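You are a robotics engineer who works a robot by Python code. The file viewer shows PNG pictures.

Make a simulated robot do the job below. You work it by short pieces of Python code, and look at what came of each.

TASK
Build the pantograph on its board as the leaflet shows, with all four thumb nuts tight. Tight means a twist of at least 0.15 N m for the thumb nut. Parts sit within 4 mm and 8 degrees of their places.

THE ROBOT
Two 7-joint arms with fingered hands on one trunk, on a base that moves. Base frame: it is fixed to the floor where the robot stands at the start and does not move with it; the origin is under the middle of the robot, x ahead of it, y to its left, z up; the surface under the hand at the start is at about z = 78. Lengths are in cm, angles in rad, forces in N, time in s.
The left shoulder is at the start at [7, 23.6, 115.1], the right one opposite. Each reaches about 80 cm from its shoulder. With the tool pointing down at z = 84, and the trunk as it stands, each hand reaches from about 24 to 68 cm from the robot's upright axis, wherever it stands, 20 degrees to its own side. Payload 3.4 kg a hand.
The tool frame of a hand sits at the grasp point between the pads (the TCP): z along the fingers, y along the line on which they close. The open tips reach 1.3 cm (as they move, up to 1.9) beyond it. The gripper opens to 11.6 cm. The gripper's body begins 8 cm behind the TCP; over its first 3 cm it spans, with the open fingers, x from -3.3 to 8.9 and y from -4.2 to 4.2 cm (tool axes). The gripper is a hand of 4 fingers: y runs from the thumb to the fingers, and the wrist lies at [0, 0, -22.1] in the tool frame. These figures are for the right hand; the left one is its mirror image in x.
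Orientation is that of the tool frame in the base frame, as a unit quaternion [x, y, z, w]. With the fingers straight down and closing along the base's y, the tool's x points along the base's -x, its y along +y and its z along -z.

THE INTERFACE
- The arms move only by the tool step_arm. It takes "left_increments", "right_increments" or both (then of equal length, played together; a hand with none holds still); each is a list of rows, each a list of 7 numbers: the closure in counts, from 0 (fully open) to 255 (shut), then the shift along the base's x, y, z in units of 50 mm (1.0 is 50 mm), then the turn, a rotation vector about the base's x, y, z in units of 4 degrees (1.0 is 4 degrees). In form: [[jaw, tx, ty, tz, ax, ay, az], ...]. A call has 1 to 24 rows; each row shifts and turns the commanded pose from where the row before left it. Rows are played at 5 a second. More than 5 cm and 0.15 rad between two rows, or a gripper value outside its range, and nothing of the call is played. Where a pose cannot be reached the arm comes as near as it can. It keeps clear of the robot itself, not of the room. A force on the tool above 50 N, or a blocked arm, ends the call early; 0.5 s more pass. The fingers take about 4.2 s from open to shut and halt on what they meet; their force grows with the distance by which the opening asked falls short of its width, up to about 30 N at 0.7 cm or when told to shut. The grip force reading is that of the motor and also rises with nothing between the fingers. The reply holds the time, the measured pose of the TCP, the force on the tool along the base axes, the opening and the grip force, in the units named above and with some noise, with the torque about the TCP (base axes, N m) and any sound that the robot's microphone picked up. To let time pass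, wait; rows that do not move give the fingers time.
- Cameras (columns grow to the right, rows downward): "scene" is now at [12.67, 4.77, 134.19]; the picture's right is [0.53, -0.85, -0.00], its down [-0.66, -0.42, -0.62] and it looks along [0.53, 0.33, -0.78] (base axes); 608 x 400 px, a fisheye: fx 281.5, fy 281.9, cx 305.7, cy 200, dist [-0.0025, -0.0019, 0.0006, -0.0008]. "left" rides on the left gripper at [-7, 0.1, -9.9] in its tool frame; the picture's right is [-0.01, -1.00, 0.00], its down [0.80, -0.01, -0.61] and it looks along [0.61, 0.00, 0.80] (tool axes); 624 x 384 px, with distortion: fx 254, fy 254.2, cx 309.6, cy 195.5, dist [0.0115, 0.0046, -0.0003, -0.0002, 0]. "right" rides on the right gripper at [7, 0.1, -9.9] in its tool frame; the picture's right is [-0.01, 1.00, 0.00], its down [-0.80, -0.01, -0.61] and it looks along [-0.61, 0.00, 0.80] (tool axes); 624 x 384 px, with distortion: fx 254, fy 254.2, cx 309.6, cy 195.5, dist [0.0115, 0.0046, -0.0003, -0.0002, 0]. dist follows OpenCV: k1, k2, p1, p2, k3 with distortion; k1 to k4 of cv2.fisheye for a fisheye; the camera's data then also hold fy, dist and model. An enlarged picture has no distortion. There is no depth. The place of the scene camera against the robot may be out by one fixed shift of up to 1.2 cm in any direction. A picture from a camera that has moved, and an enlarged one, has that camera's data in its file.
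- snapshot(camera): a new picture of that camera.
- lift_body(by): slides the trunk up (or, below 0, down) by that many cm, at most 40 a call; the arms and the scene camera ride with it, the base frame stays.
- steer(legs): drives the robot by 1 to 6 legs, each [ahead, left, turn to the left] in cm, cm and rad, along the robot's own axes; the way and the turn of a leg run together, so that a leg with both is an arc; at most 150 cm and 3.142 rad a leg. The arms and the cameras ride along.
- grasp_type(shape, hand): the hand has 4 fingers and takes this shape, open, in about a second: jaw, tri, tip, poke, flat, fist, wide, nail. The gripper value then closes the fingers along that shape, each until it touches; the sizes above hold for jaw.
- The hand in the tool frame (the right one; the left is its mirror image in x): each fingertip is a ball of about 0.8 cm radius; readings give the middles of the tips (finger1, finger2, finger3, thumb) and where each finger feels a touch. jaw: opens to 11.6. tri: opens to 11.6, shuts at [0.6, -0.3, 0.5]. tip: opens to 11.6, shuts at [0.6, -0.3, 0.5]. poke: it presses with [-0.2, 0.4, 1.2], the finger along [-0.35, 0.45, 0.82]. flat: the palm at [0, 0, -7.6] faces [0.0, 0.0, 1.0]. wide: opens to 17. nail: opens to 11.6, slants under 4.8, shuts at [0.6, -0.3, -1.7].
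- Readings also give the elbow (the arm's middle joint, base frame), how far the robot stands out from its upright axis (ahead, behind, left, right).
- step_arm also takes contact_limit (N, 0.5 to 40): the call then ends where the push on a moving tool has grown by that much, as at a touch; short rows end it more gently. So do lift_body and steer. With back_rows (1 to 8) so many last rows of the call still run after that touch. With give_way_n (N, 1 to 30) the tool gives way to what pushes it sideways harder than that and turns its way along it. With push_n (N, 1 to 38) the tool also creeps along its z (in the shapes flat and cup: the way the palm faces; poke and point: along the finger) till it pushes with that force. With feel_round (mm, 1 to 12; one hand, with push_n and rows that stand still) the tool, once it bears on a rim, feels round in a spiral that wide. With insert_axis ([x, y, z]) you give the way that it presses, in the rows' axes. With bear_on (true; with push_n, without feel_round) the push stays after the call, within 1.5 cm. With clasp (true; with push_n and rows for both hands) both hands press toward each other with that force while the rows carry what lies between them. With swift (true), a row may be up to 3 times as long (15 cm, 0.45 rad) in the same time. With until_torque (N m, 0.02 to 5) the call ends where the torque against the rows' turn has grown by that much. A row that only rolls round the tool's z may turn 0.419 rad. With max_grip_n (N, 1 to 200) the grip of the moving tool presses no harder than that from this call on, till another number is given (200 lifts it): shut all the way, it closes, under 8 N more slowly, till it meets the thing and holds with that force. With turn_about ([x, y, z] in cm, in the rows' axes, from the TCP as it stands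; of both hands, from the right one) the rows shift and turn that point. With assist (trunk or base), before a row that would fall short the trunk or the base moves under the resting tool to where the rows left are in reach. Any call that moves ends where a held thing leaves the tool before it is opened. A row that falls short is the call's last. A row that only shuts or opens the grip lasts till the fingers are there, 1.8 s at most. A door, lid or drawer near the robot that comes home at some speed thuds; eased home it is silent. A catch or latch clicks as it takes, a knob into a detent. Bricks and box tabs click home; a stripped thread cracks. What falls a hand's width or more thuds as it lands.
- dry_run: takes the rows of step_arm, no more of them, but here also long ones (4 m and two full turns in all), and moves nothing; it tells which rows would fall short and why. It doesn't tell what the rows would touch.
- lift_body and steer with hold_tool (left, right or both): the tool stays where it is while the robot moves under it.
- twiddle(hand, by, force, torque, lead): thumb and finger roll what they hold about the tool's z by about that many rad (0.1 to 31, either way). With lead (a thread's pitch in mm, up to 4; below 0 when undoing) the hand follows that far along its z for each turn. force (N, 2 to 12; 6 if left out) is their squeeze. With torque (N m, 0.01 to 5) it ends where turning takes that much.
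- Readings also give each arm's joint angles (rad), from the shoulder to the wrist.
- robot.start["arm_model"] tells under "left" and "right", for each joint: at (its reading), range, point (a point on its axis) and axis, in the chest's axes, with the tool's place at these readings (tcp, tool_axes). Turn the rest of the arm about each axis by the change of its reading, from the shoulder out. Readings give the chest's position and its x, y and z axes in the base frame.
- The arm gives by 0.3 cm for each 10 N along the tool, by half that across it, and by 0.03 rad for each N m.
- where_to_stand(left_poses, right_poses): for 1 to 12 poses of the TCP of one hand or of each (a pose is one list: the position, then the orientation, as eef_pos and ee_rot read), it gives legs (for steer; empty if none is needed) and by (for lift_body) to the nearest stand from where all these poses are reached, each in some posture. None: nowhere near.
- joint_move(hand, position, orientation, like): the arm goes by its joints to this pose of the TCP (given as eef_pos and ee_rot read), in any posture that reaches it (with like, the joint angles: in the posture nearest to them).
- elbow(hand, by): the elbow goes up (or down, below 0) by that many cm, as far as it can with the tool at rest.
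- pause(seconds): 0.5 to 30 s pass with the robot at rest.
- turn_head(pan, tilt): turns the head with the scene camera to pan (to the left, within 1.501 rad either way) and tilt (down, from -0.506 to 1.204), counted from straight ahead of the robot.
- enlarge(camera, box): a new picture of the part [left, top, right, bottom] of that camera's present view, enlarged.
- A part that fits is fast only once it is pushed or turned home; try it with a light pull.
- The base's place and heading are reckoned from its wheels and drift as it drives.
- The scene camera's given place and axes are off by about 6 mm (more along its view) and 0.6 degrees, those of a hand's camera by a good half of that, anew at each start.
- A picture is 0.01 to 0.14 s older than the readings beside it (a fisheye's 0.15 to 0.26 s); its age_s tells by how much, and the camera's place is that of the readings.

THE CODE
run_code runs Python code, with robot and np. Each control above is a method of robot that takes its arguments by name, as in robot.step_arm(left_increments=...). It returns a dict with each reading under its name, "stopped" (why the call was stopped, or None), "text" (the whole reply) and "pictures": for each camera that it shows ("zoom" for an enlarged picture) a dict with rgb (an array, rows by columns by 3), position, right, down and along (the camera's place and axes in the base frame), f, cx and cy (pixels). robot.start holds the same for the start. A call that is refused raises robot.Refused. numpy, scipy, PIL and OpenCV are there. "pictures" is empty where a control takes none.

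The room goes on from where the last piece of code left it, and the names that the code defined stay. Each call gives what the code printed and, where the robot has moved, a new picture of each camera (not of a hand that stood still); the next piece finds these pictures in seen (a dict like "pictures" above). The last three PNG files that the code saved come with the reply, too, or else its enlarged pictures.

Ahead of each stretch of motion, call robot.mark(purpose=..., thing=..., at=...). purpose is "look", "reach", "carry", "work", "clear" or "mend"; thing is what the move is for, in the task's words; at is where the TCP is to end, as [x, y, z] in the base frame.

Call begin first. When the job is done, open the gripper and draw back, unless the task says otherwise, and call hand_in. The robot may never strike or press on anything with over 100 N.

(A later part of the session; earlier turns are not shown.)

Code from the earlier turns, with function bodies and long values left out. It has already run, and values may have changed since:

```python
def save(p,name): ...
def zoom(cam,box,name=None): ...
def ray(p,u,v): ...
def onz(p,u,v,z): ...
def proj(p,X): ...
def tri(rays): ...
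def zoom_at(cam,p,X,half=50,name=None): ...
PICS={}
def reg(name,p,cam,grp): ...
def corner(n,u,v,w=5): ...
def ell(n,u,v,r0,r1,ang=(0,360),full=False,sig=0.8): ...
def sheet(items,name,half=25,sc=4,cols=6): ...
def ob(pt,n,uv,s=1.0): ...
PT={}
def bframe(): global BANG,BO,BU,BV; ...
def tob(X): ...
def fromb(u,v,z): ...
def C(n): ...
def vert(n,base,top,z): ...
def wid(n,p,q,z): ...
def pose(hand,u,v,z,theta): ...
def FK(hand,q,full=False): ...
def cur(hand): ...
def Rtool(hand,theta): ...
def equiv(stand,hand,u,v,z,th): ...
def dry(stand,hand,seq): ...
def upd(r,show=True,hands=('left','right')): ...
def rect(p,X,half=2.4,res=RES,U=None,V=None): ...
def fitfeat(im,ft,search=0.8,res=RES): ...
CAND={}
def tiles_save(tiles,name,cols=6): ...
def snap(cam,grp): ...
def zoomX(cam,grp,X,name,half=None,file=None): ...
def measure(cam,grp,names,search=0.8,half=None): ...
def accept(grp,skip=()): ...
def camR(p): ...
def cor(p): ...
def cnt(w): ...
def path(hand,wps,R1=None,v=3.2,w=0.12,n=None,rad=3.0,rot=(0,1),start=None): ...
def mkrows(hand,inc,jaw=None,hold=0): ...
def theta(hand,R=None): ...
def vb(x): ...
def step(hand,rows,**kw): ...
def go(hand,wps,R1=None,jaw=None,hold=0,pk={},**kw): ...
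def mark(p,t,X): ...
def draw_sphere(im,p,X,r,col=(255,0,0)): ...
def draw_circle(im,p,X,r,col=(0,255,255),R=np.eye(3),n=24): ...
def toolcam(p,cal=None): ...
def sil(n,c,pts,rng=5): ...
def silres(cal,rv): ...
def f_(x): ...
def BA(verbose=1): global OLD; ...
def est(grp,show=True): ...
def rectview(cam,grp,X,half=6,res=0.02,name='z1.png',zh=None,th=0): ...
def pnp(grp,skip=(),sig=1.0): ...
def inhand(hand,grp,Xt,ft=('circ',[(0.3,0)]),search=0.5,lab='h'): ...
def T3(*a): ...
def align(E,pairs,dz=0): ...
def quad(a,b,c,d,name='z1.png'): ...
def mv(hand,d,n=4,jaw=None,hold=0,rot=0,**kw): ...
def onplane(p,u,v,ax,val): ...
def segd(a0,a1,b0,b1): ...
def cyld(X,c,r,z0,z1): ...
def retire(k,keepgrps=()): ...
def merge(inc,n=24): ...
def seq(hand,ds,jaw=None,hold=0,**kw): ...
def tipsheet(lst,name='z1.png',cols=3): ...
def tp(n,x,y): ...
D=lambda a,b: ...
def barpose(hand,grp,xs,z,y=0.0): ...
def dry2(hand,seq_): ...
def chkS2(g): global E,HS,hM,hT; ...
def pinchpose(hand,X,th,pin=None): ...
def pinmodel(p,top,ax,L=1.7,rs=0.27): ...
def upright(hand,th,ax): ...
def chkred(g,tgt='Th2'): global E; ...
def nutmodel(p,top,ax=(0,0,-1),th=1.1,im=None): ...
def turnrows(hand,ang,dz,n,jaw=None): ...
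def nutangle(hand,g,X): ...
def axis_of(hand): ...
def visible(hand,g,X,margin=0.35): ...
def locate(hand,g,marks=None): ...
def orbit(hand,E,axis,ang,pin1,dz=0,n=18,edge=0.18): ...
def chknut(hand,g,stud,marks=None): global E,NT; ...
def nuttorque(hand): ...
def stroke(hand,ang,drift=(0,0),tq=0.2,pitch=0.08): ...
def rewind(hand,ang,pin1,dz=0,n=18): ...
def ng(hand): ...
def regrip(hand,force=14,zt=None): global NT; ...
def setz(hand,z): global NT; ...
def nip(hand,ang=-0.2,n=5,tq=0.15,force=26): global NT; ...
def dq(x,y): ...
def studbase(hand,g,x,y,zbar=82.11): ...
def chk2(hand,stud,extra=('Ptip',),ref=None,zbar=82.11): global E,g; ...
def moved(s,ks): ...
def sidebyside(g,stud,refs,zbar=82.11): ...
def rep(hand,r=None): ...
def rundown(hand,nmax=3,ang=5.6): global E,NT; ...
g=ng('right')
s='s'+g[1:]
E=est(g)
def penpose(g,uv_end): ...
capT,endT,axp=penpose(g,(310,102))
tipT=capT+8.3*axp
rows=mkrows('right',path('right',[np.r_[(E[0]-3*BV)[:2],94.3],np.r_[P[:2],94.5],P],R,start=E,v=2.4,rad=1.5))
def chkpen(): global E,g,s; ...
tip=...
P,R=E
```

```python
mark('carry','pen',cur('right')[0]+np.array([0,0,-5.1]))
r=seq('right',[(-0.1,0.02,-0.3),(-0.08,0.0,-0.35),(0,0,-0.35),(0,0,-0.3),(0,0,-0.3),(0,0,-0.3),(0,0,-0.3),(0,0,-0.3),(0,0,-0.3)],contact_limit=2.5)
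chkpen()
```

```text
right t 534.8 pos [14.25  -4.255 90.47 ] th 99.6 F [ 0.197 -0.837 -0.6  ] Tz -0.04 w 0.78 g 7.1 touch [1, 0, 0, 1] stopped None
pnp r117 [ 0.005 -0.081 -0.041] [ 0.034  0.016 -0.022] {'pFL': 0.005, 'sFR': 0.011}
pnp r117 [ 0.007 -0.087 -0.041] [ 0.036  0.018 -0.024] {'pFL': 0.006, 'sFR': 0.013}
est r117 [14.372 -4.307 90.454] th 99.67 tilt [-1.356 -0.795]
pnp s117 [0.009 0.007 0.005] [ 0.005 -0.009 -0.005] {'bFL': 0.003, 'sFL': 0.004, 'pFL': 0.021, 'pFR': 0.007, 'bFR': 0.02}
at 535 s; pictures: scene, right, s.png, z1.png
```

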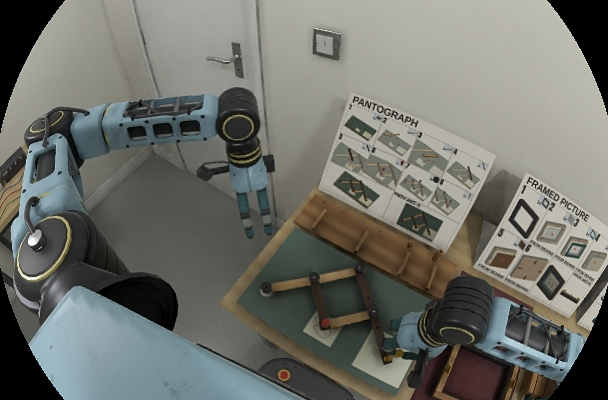

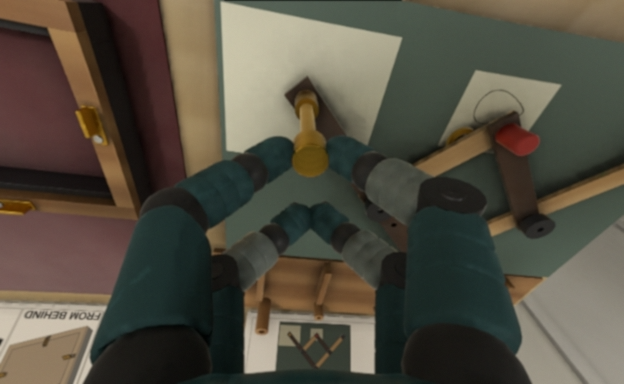

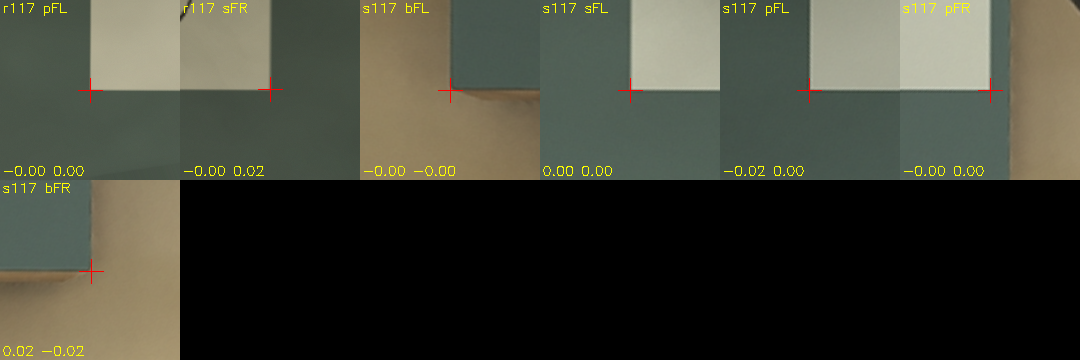

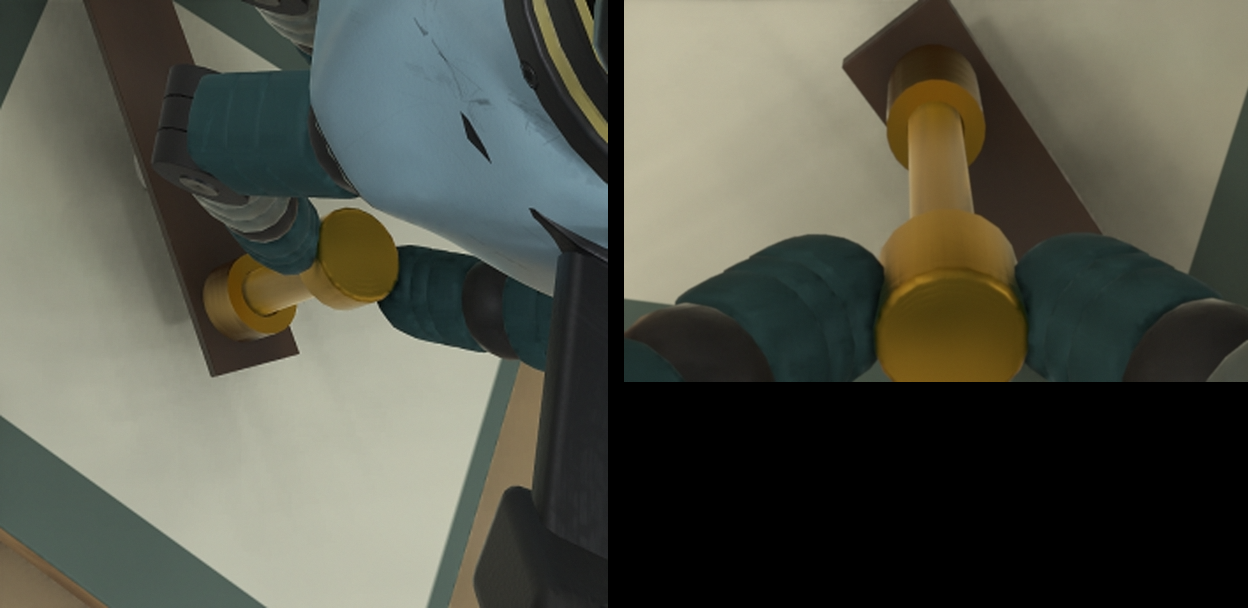

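```python
r=seq('right',[(0,0,-0.4),(0,0,-0.45),(0,0,-0.45),(0,0,-0.4),(0,0,-0.25),(0,0,-0.15),(0,0,-0.1),(0,0,-0.08),(0,0,-0.07),(0,0,-0.06),(0,0,-0.06),(0,0,-0.06)],contact_limit=2.0)
print(r['text'][-600:])
chkpen()
```

```text
right t 537.4 pos [14.467 -4.149 88.25 ] th 99.6 F [ 0.74  -0.304  1.6  ] Tz 0.0 w 0.83 g 7.1 touch [1, 0, 0, 1] stopped stopped in row 10 (right hand): the force on the tool changed by as much as was asked; the commanded pose now lies on the row's line, as far along as the tool got
s: [1.044, 0.712, -1.606, 2.255, 1.033, -1.511, -0.173]
right_elbow: [49.19, -29.9, 112.8]
right joints allow a turn about the tool's z of: [3.665, -2.967]
trunk travel left (down, up): [-75.2, 18.8]
robot x, y, heading: [9.64, -4.23, 0.394]
stands out: [44.6, 26.3, 56.8, 45.3]
chest position: [9.72, -4.04, 124.47]
chest axes: [[0.9226, 0.3857, -0.002], [-0.3857, 0.9226, -0.0008], [0.0015, 0.0014, 1.0]]
head pan, tilt: [0.559, 0.899]
stopped in row 10 (right hand): the force on the tool changed by as much as was asked; the commanded pose now lies on the row's line, as far along as the tool got
pnp r118 [-0.028  0.047  0.014] [-0.018 -0.006  0.004] {'pFL': 0.008, 'sFR': 0.007}
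pnp r118 [-0.023  0.049  0.008] [-0.018 -0.003  0.006] {'pFL': 0.008, 'sFR': 0.008}
est r118 [14.369 -4.272 88.2  ] th 99.75 tilt [-1.322 -0.671]
pnp s118 [-0.003 -0.001  0.004] [ 0.002 -0.005 -0.009] {'bFL': 0.004, 'sFL': 0.011, 'pFL': 0.009, 'pFR': 0.012, 'bFR': 0.017}
at 537 s; pictures: scene, right, s.png, z1.png
```

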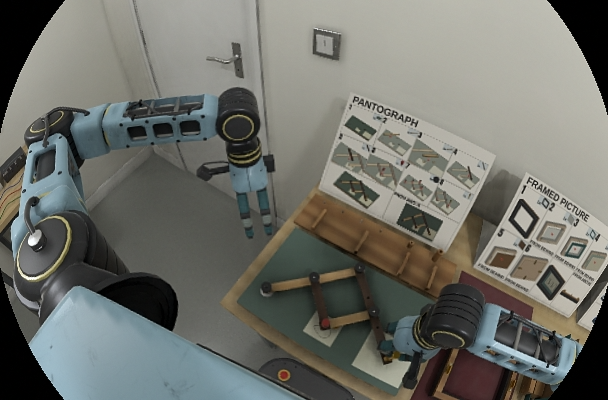

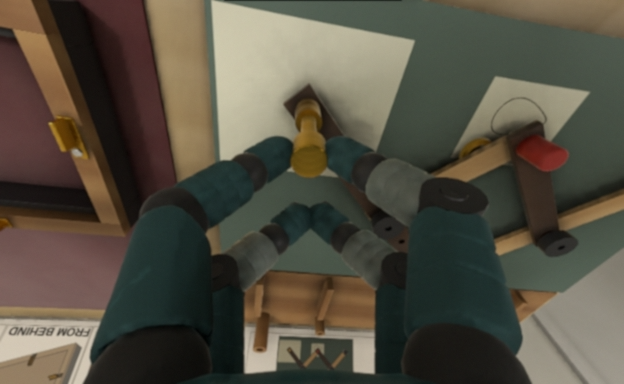

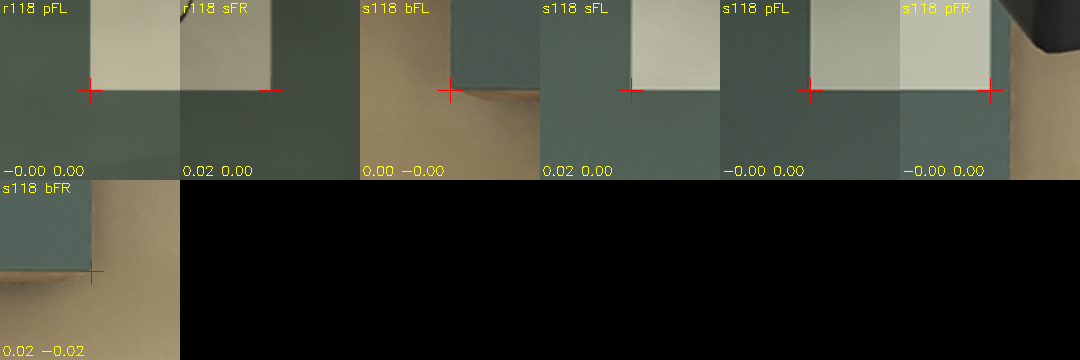

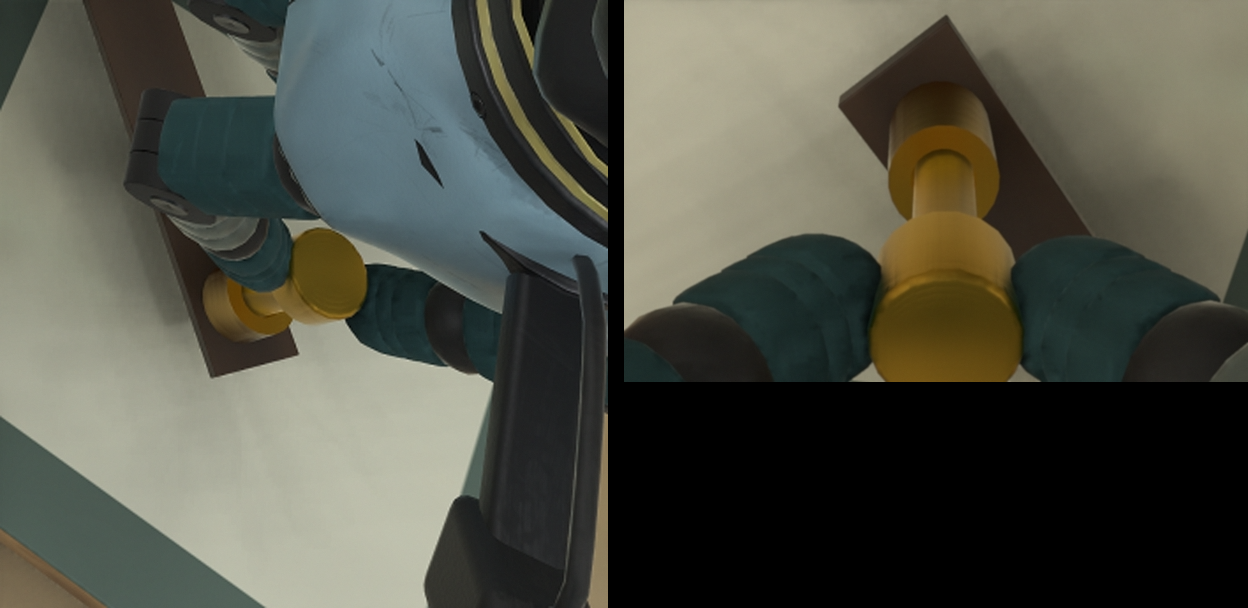

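```python
P0,R0=cur('right')
tgt=fromb(22,4,99)
mark('clear','pen',tgt)
inc=path('right',[P0+[0,0,6.5],tgt],None,n=10,rad=3.0)
z=np.cumsum(inc[:,2])*5
j0=cnt(3.4)
js=[j0 if zz<2.5 else None for zz in z]
k=js.count(None); js=[j for j in js if j is not None]+list(np.linspace(j0,0,k+1)[1:])
rows=[[float(j0),0,0,0,0,0,0]]+mkrows('right',inc,np.array(js))
print(np.round(rows,2))
d=robot.dry_run(right_increments=rows); print(d['text'][:400])
```

```text
[[180.26   0.     0.     0.     0.     0.     0.  ]
 [180.26   0.     0.     0.1    0.     0.     0.  ]
 [180.26   0.     0.     0.3    0.     0.     0.  ]
 [157.73   0.01  -0.     0.46   0.     0.     0.  ]
 [135.19   0.17  -0.06   0.41   0.     0.     0.  ]
 [112.66   0.35  -0.13   0.25   0.     0.     0.  ]
 [ 90.13   0.4   -0.15   0.16   0.     0.     0.  ]
 [ 67.6    0.4   -0.15   0.16   0.     0.     0.  ]
 [ 45.06   0.4   -0.15   0.16   0.     0.     0.  ]
 [ 22.53   0.26  -0.1    0.11   0.     0.     0.  ]
 [  0.     0.09  -0.03   0.04   0.     0.     0.  ]]
every row is in reach
right fingertips at the last pose, as now bent (base frame): [[47.8, -4.4, 98.6], [51.4, -2.9, 98.6], [52.0, -4.0, 98.6], [49.2, -6.7, 98.5]]
at 537 s; pictures: scene
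```

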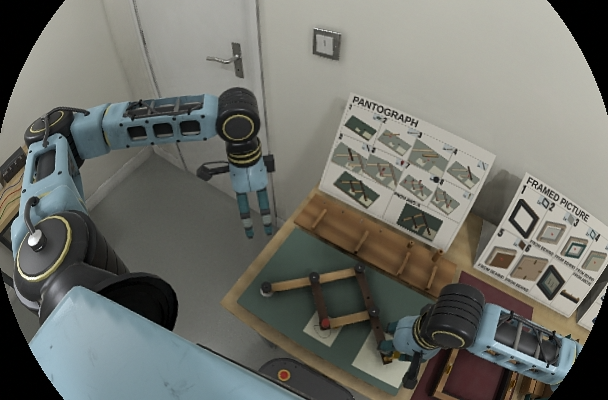

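```python
r=step('right',rows)
print(r['text'][:900])
s='s120'
CAND.clear()
T=measure('scene',s,['bFL','bBL','sFL','sFR','pFL','pFR','pBR','bFR'],0.2); pnp(s); tiles_save(T,'s.png',6)
zoomX('scene',s,PT['Q']+[0,0,2.0],s+'_pen',20)
zoomX('scene',s,fromb(-2,0,82),s+'_all',85)
quad(s+'_pen',s+'_all',None,None)
```

```text
right t 541.5 pos [21.606  3.837 99.14 ] th 99.7 F [ 0.249  0.871 -0.1  ] Tz -0.02 w 11.62 g 0.1 touch [] stopped None
clock: 541.5
left_eef_pos: [32.3, 38.47, 96.94]
left_ee_rot: [0.981, -0.193, 0.004, 0.002]
left_wrist_force: [0.2, 0.4, 0.3]
left_torque: [0.02, 0.01, -0.01]
left_grip_width: 11.59
left_grasp_force: 0.2
left_shape: jaw
left_fingertips: [[-1.91, 6.6, 0.5], [1.85, 6.67, 0.5], [1.86, -6.61, 0.51], [-1.92, -6.58, 0.44]]
left_joint angles: [1.47, 1.419, -1.648, 2.203, 1.452, -1.429, -1.564]
left_elbow: [3.17, 47.32, 123.72]
right_eef_pos: [49.97, -4.44, 99.14]
right_ee_rot: [-0.276, 0.961, 0.012, -0.008]
right_wrist_force: [0.9, 0.1, -0.1]
right_torque: [-0.01, 0.01, -0.02]
right_grip_width: 11.62
right_grasp_force: 0.1
right_shape: tip
right_fingertips: [[1.85, 6.54, 0.48], [-1.93, 6.72, 0.5], [-1.88, -6.73, 0.5], [1.94, -6.68, 0.47]]
right_joint angles: [1.232, 0.942, -1.33, 2.208, 1.408, -1.639, -0.497]
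right_elbow: [49.62, -35.44, 119.05]
right joints allow a turn about the tool's z of: [
pnp s120 [0.009 0.002 0.026] [-0.018  0.002  0.013] {'bFL': 0.015, 'bBL': 0.016, 'sFL': 0.017, 'sFR': 0.018, 'pFL': 0.009, 'pFR': 0.009, 'pBR': 0.004, 'bFR': 0.03}
at 542 s; pictures: scene, right, s.png, z1.png
```

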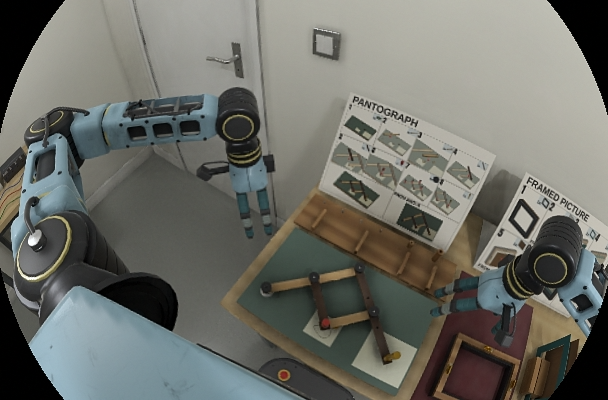

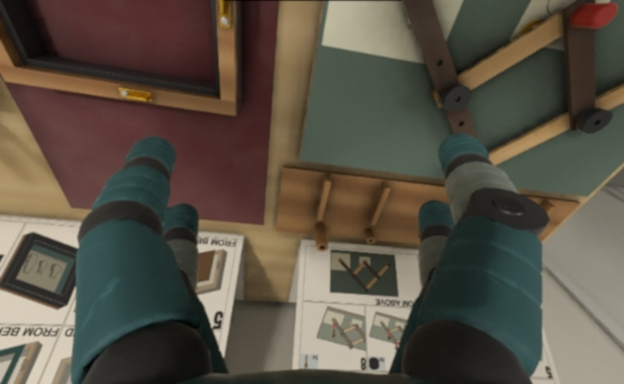

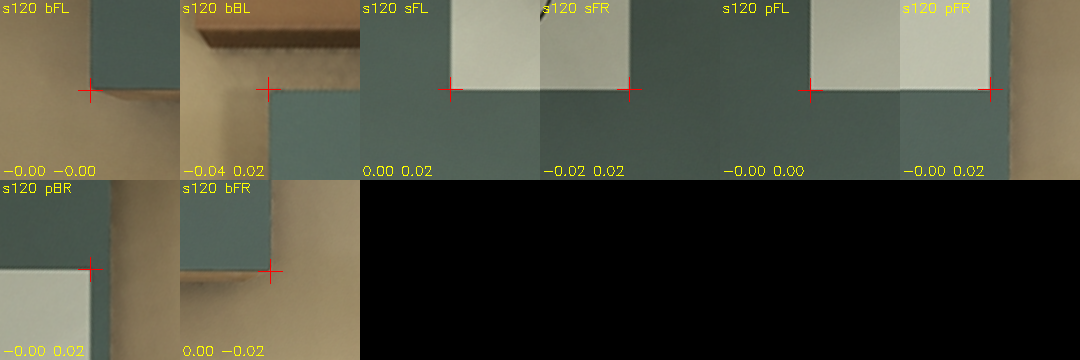

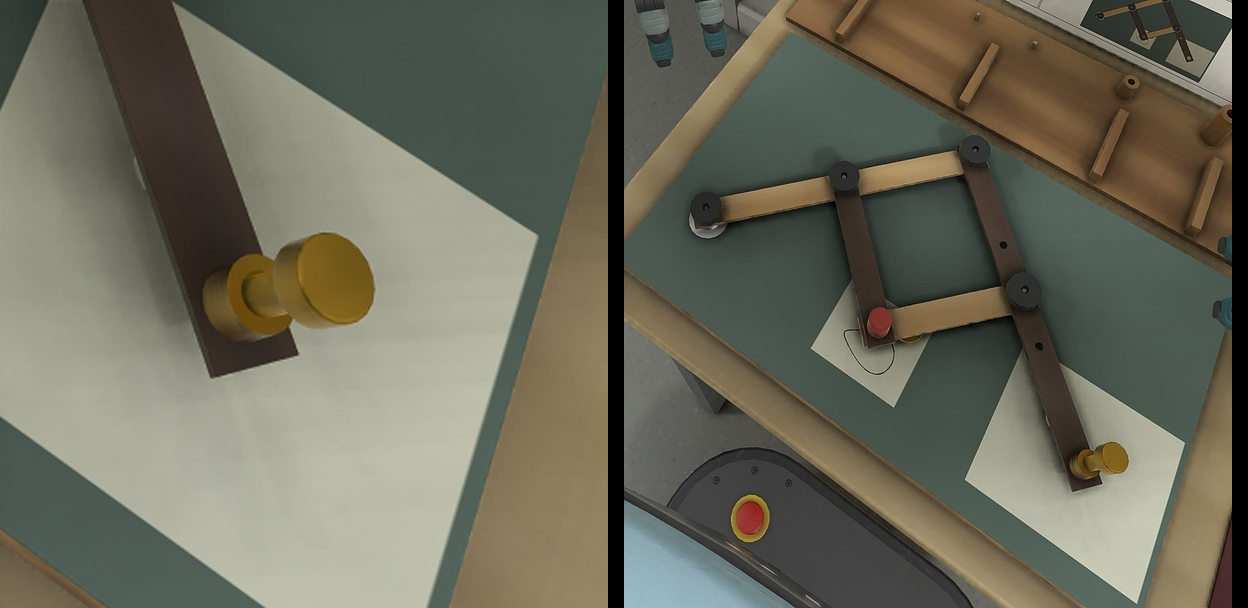

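```python
from PIL import Image
def enl(cam,box):
    r=robot.enlarge(camera=cam,box=box); return Image.fromarray(np.array(r['pictures']['zoom']['rgb']).astype(np.uint8))
a=enl('scene',[315,88,500,255]); a.save('a.png')
b=enl('scene',[385,150,490,250]); b.save('b.png')
c=enl('scene',[250,250,420,385]); c.save('c.png')
print(a.size,b.size,c.size)
for k in ['nB','nM','nA','nP','redT','Q']:
    print(k,tob(PT[k]),np.round(proj(C(s+'_all'),PT[k]),1)+[624,0])
```

```text
(608, 608) (608, 608) (608, 608)
nB [ 6.904  1.746 83.5  ] [1025.5  289.2]
nM [-8.75   1.946 83.53 ] [843.8 175. ]
nA [-0.909  9.687 83.53 ] [975.4 148.5]
nP [-16.602  -5.884  83.031] [705.2 206. ]
redT [-1.111 -5.991 84.13 ] [878.1 319.1]
Q [14.534 -6.086 84.1  ] [1089.6  462.5]
at 542 s; pictures: a.png, b.png, c.png
```

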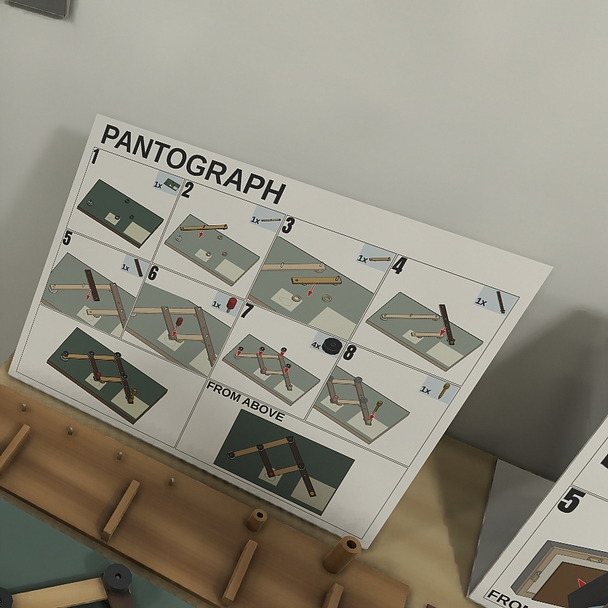

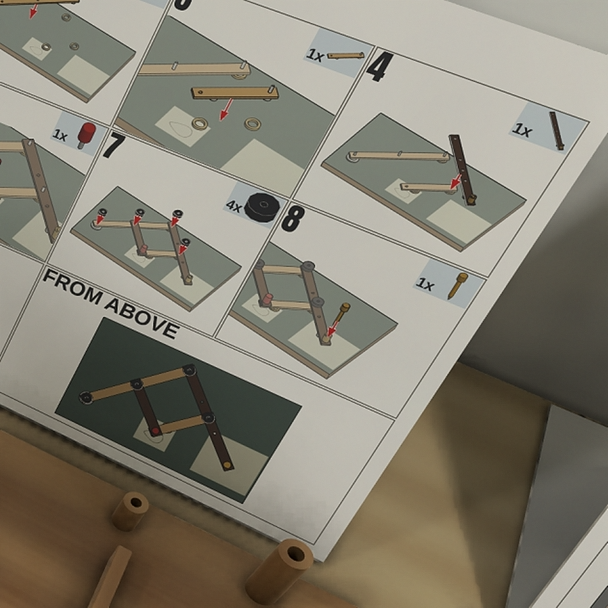

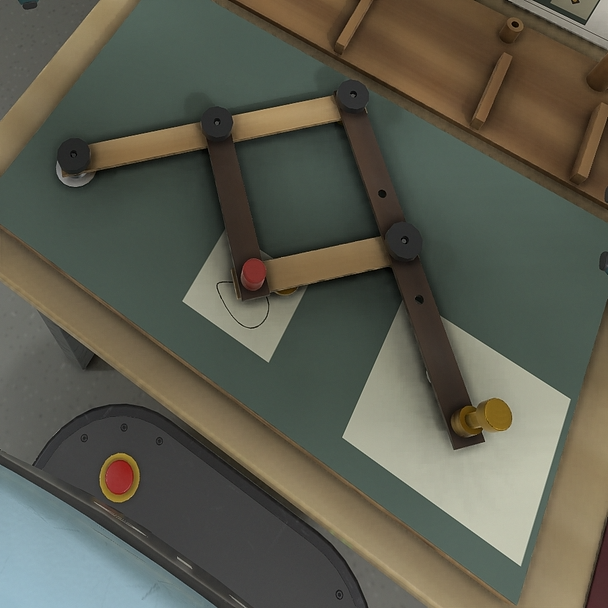

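Request:
hand_in()

```text
Handed in.
```

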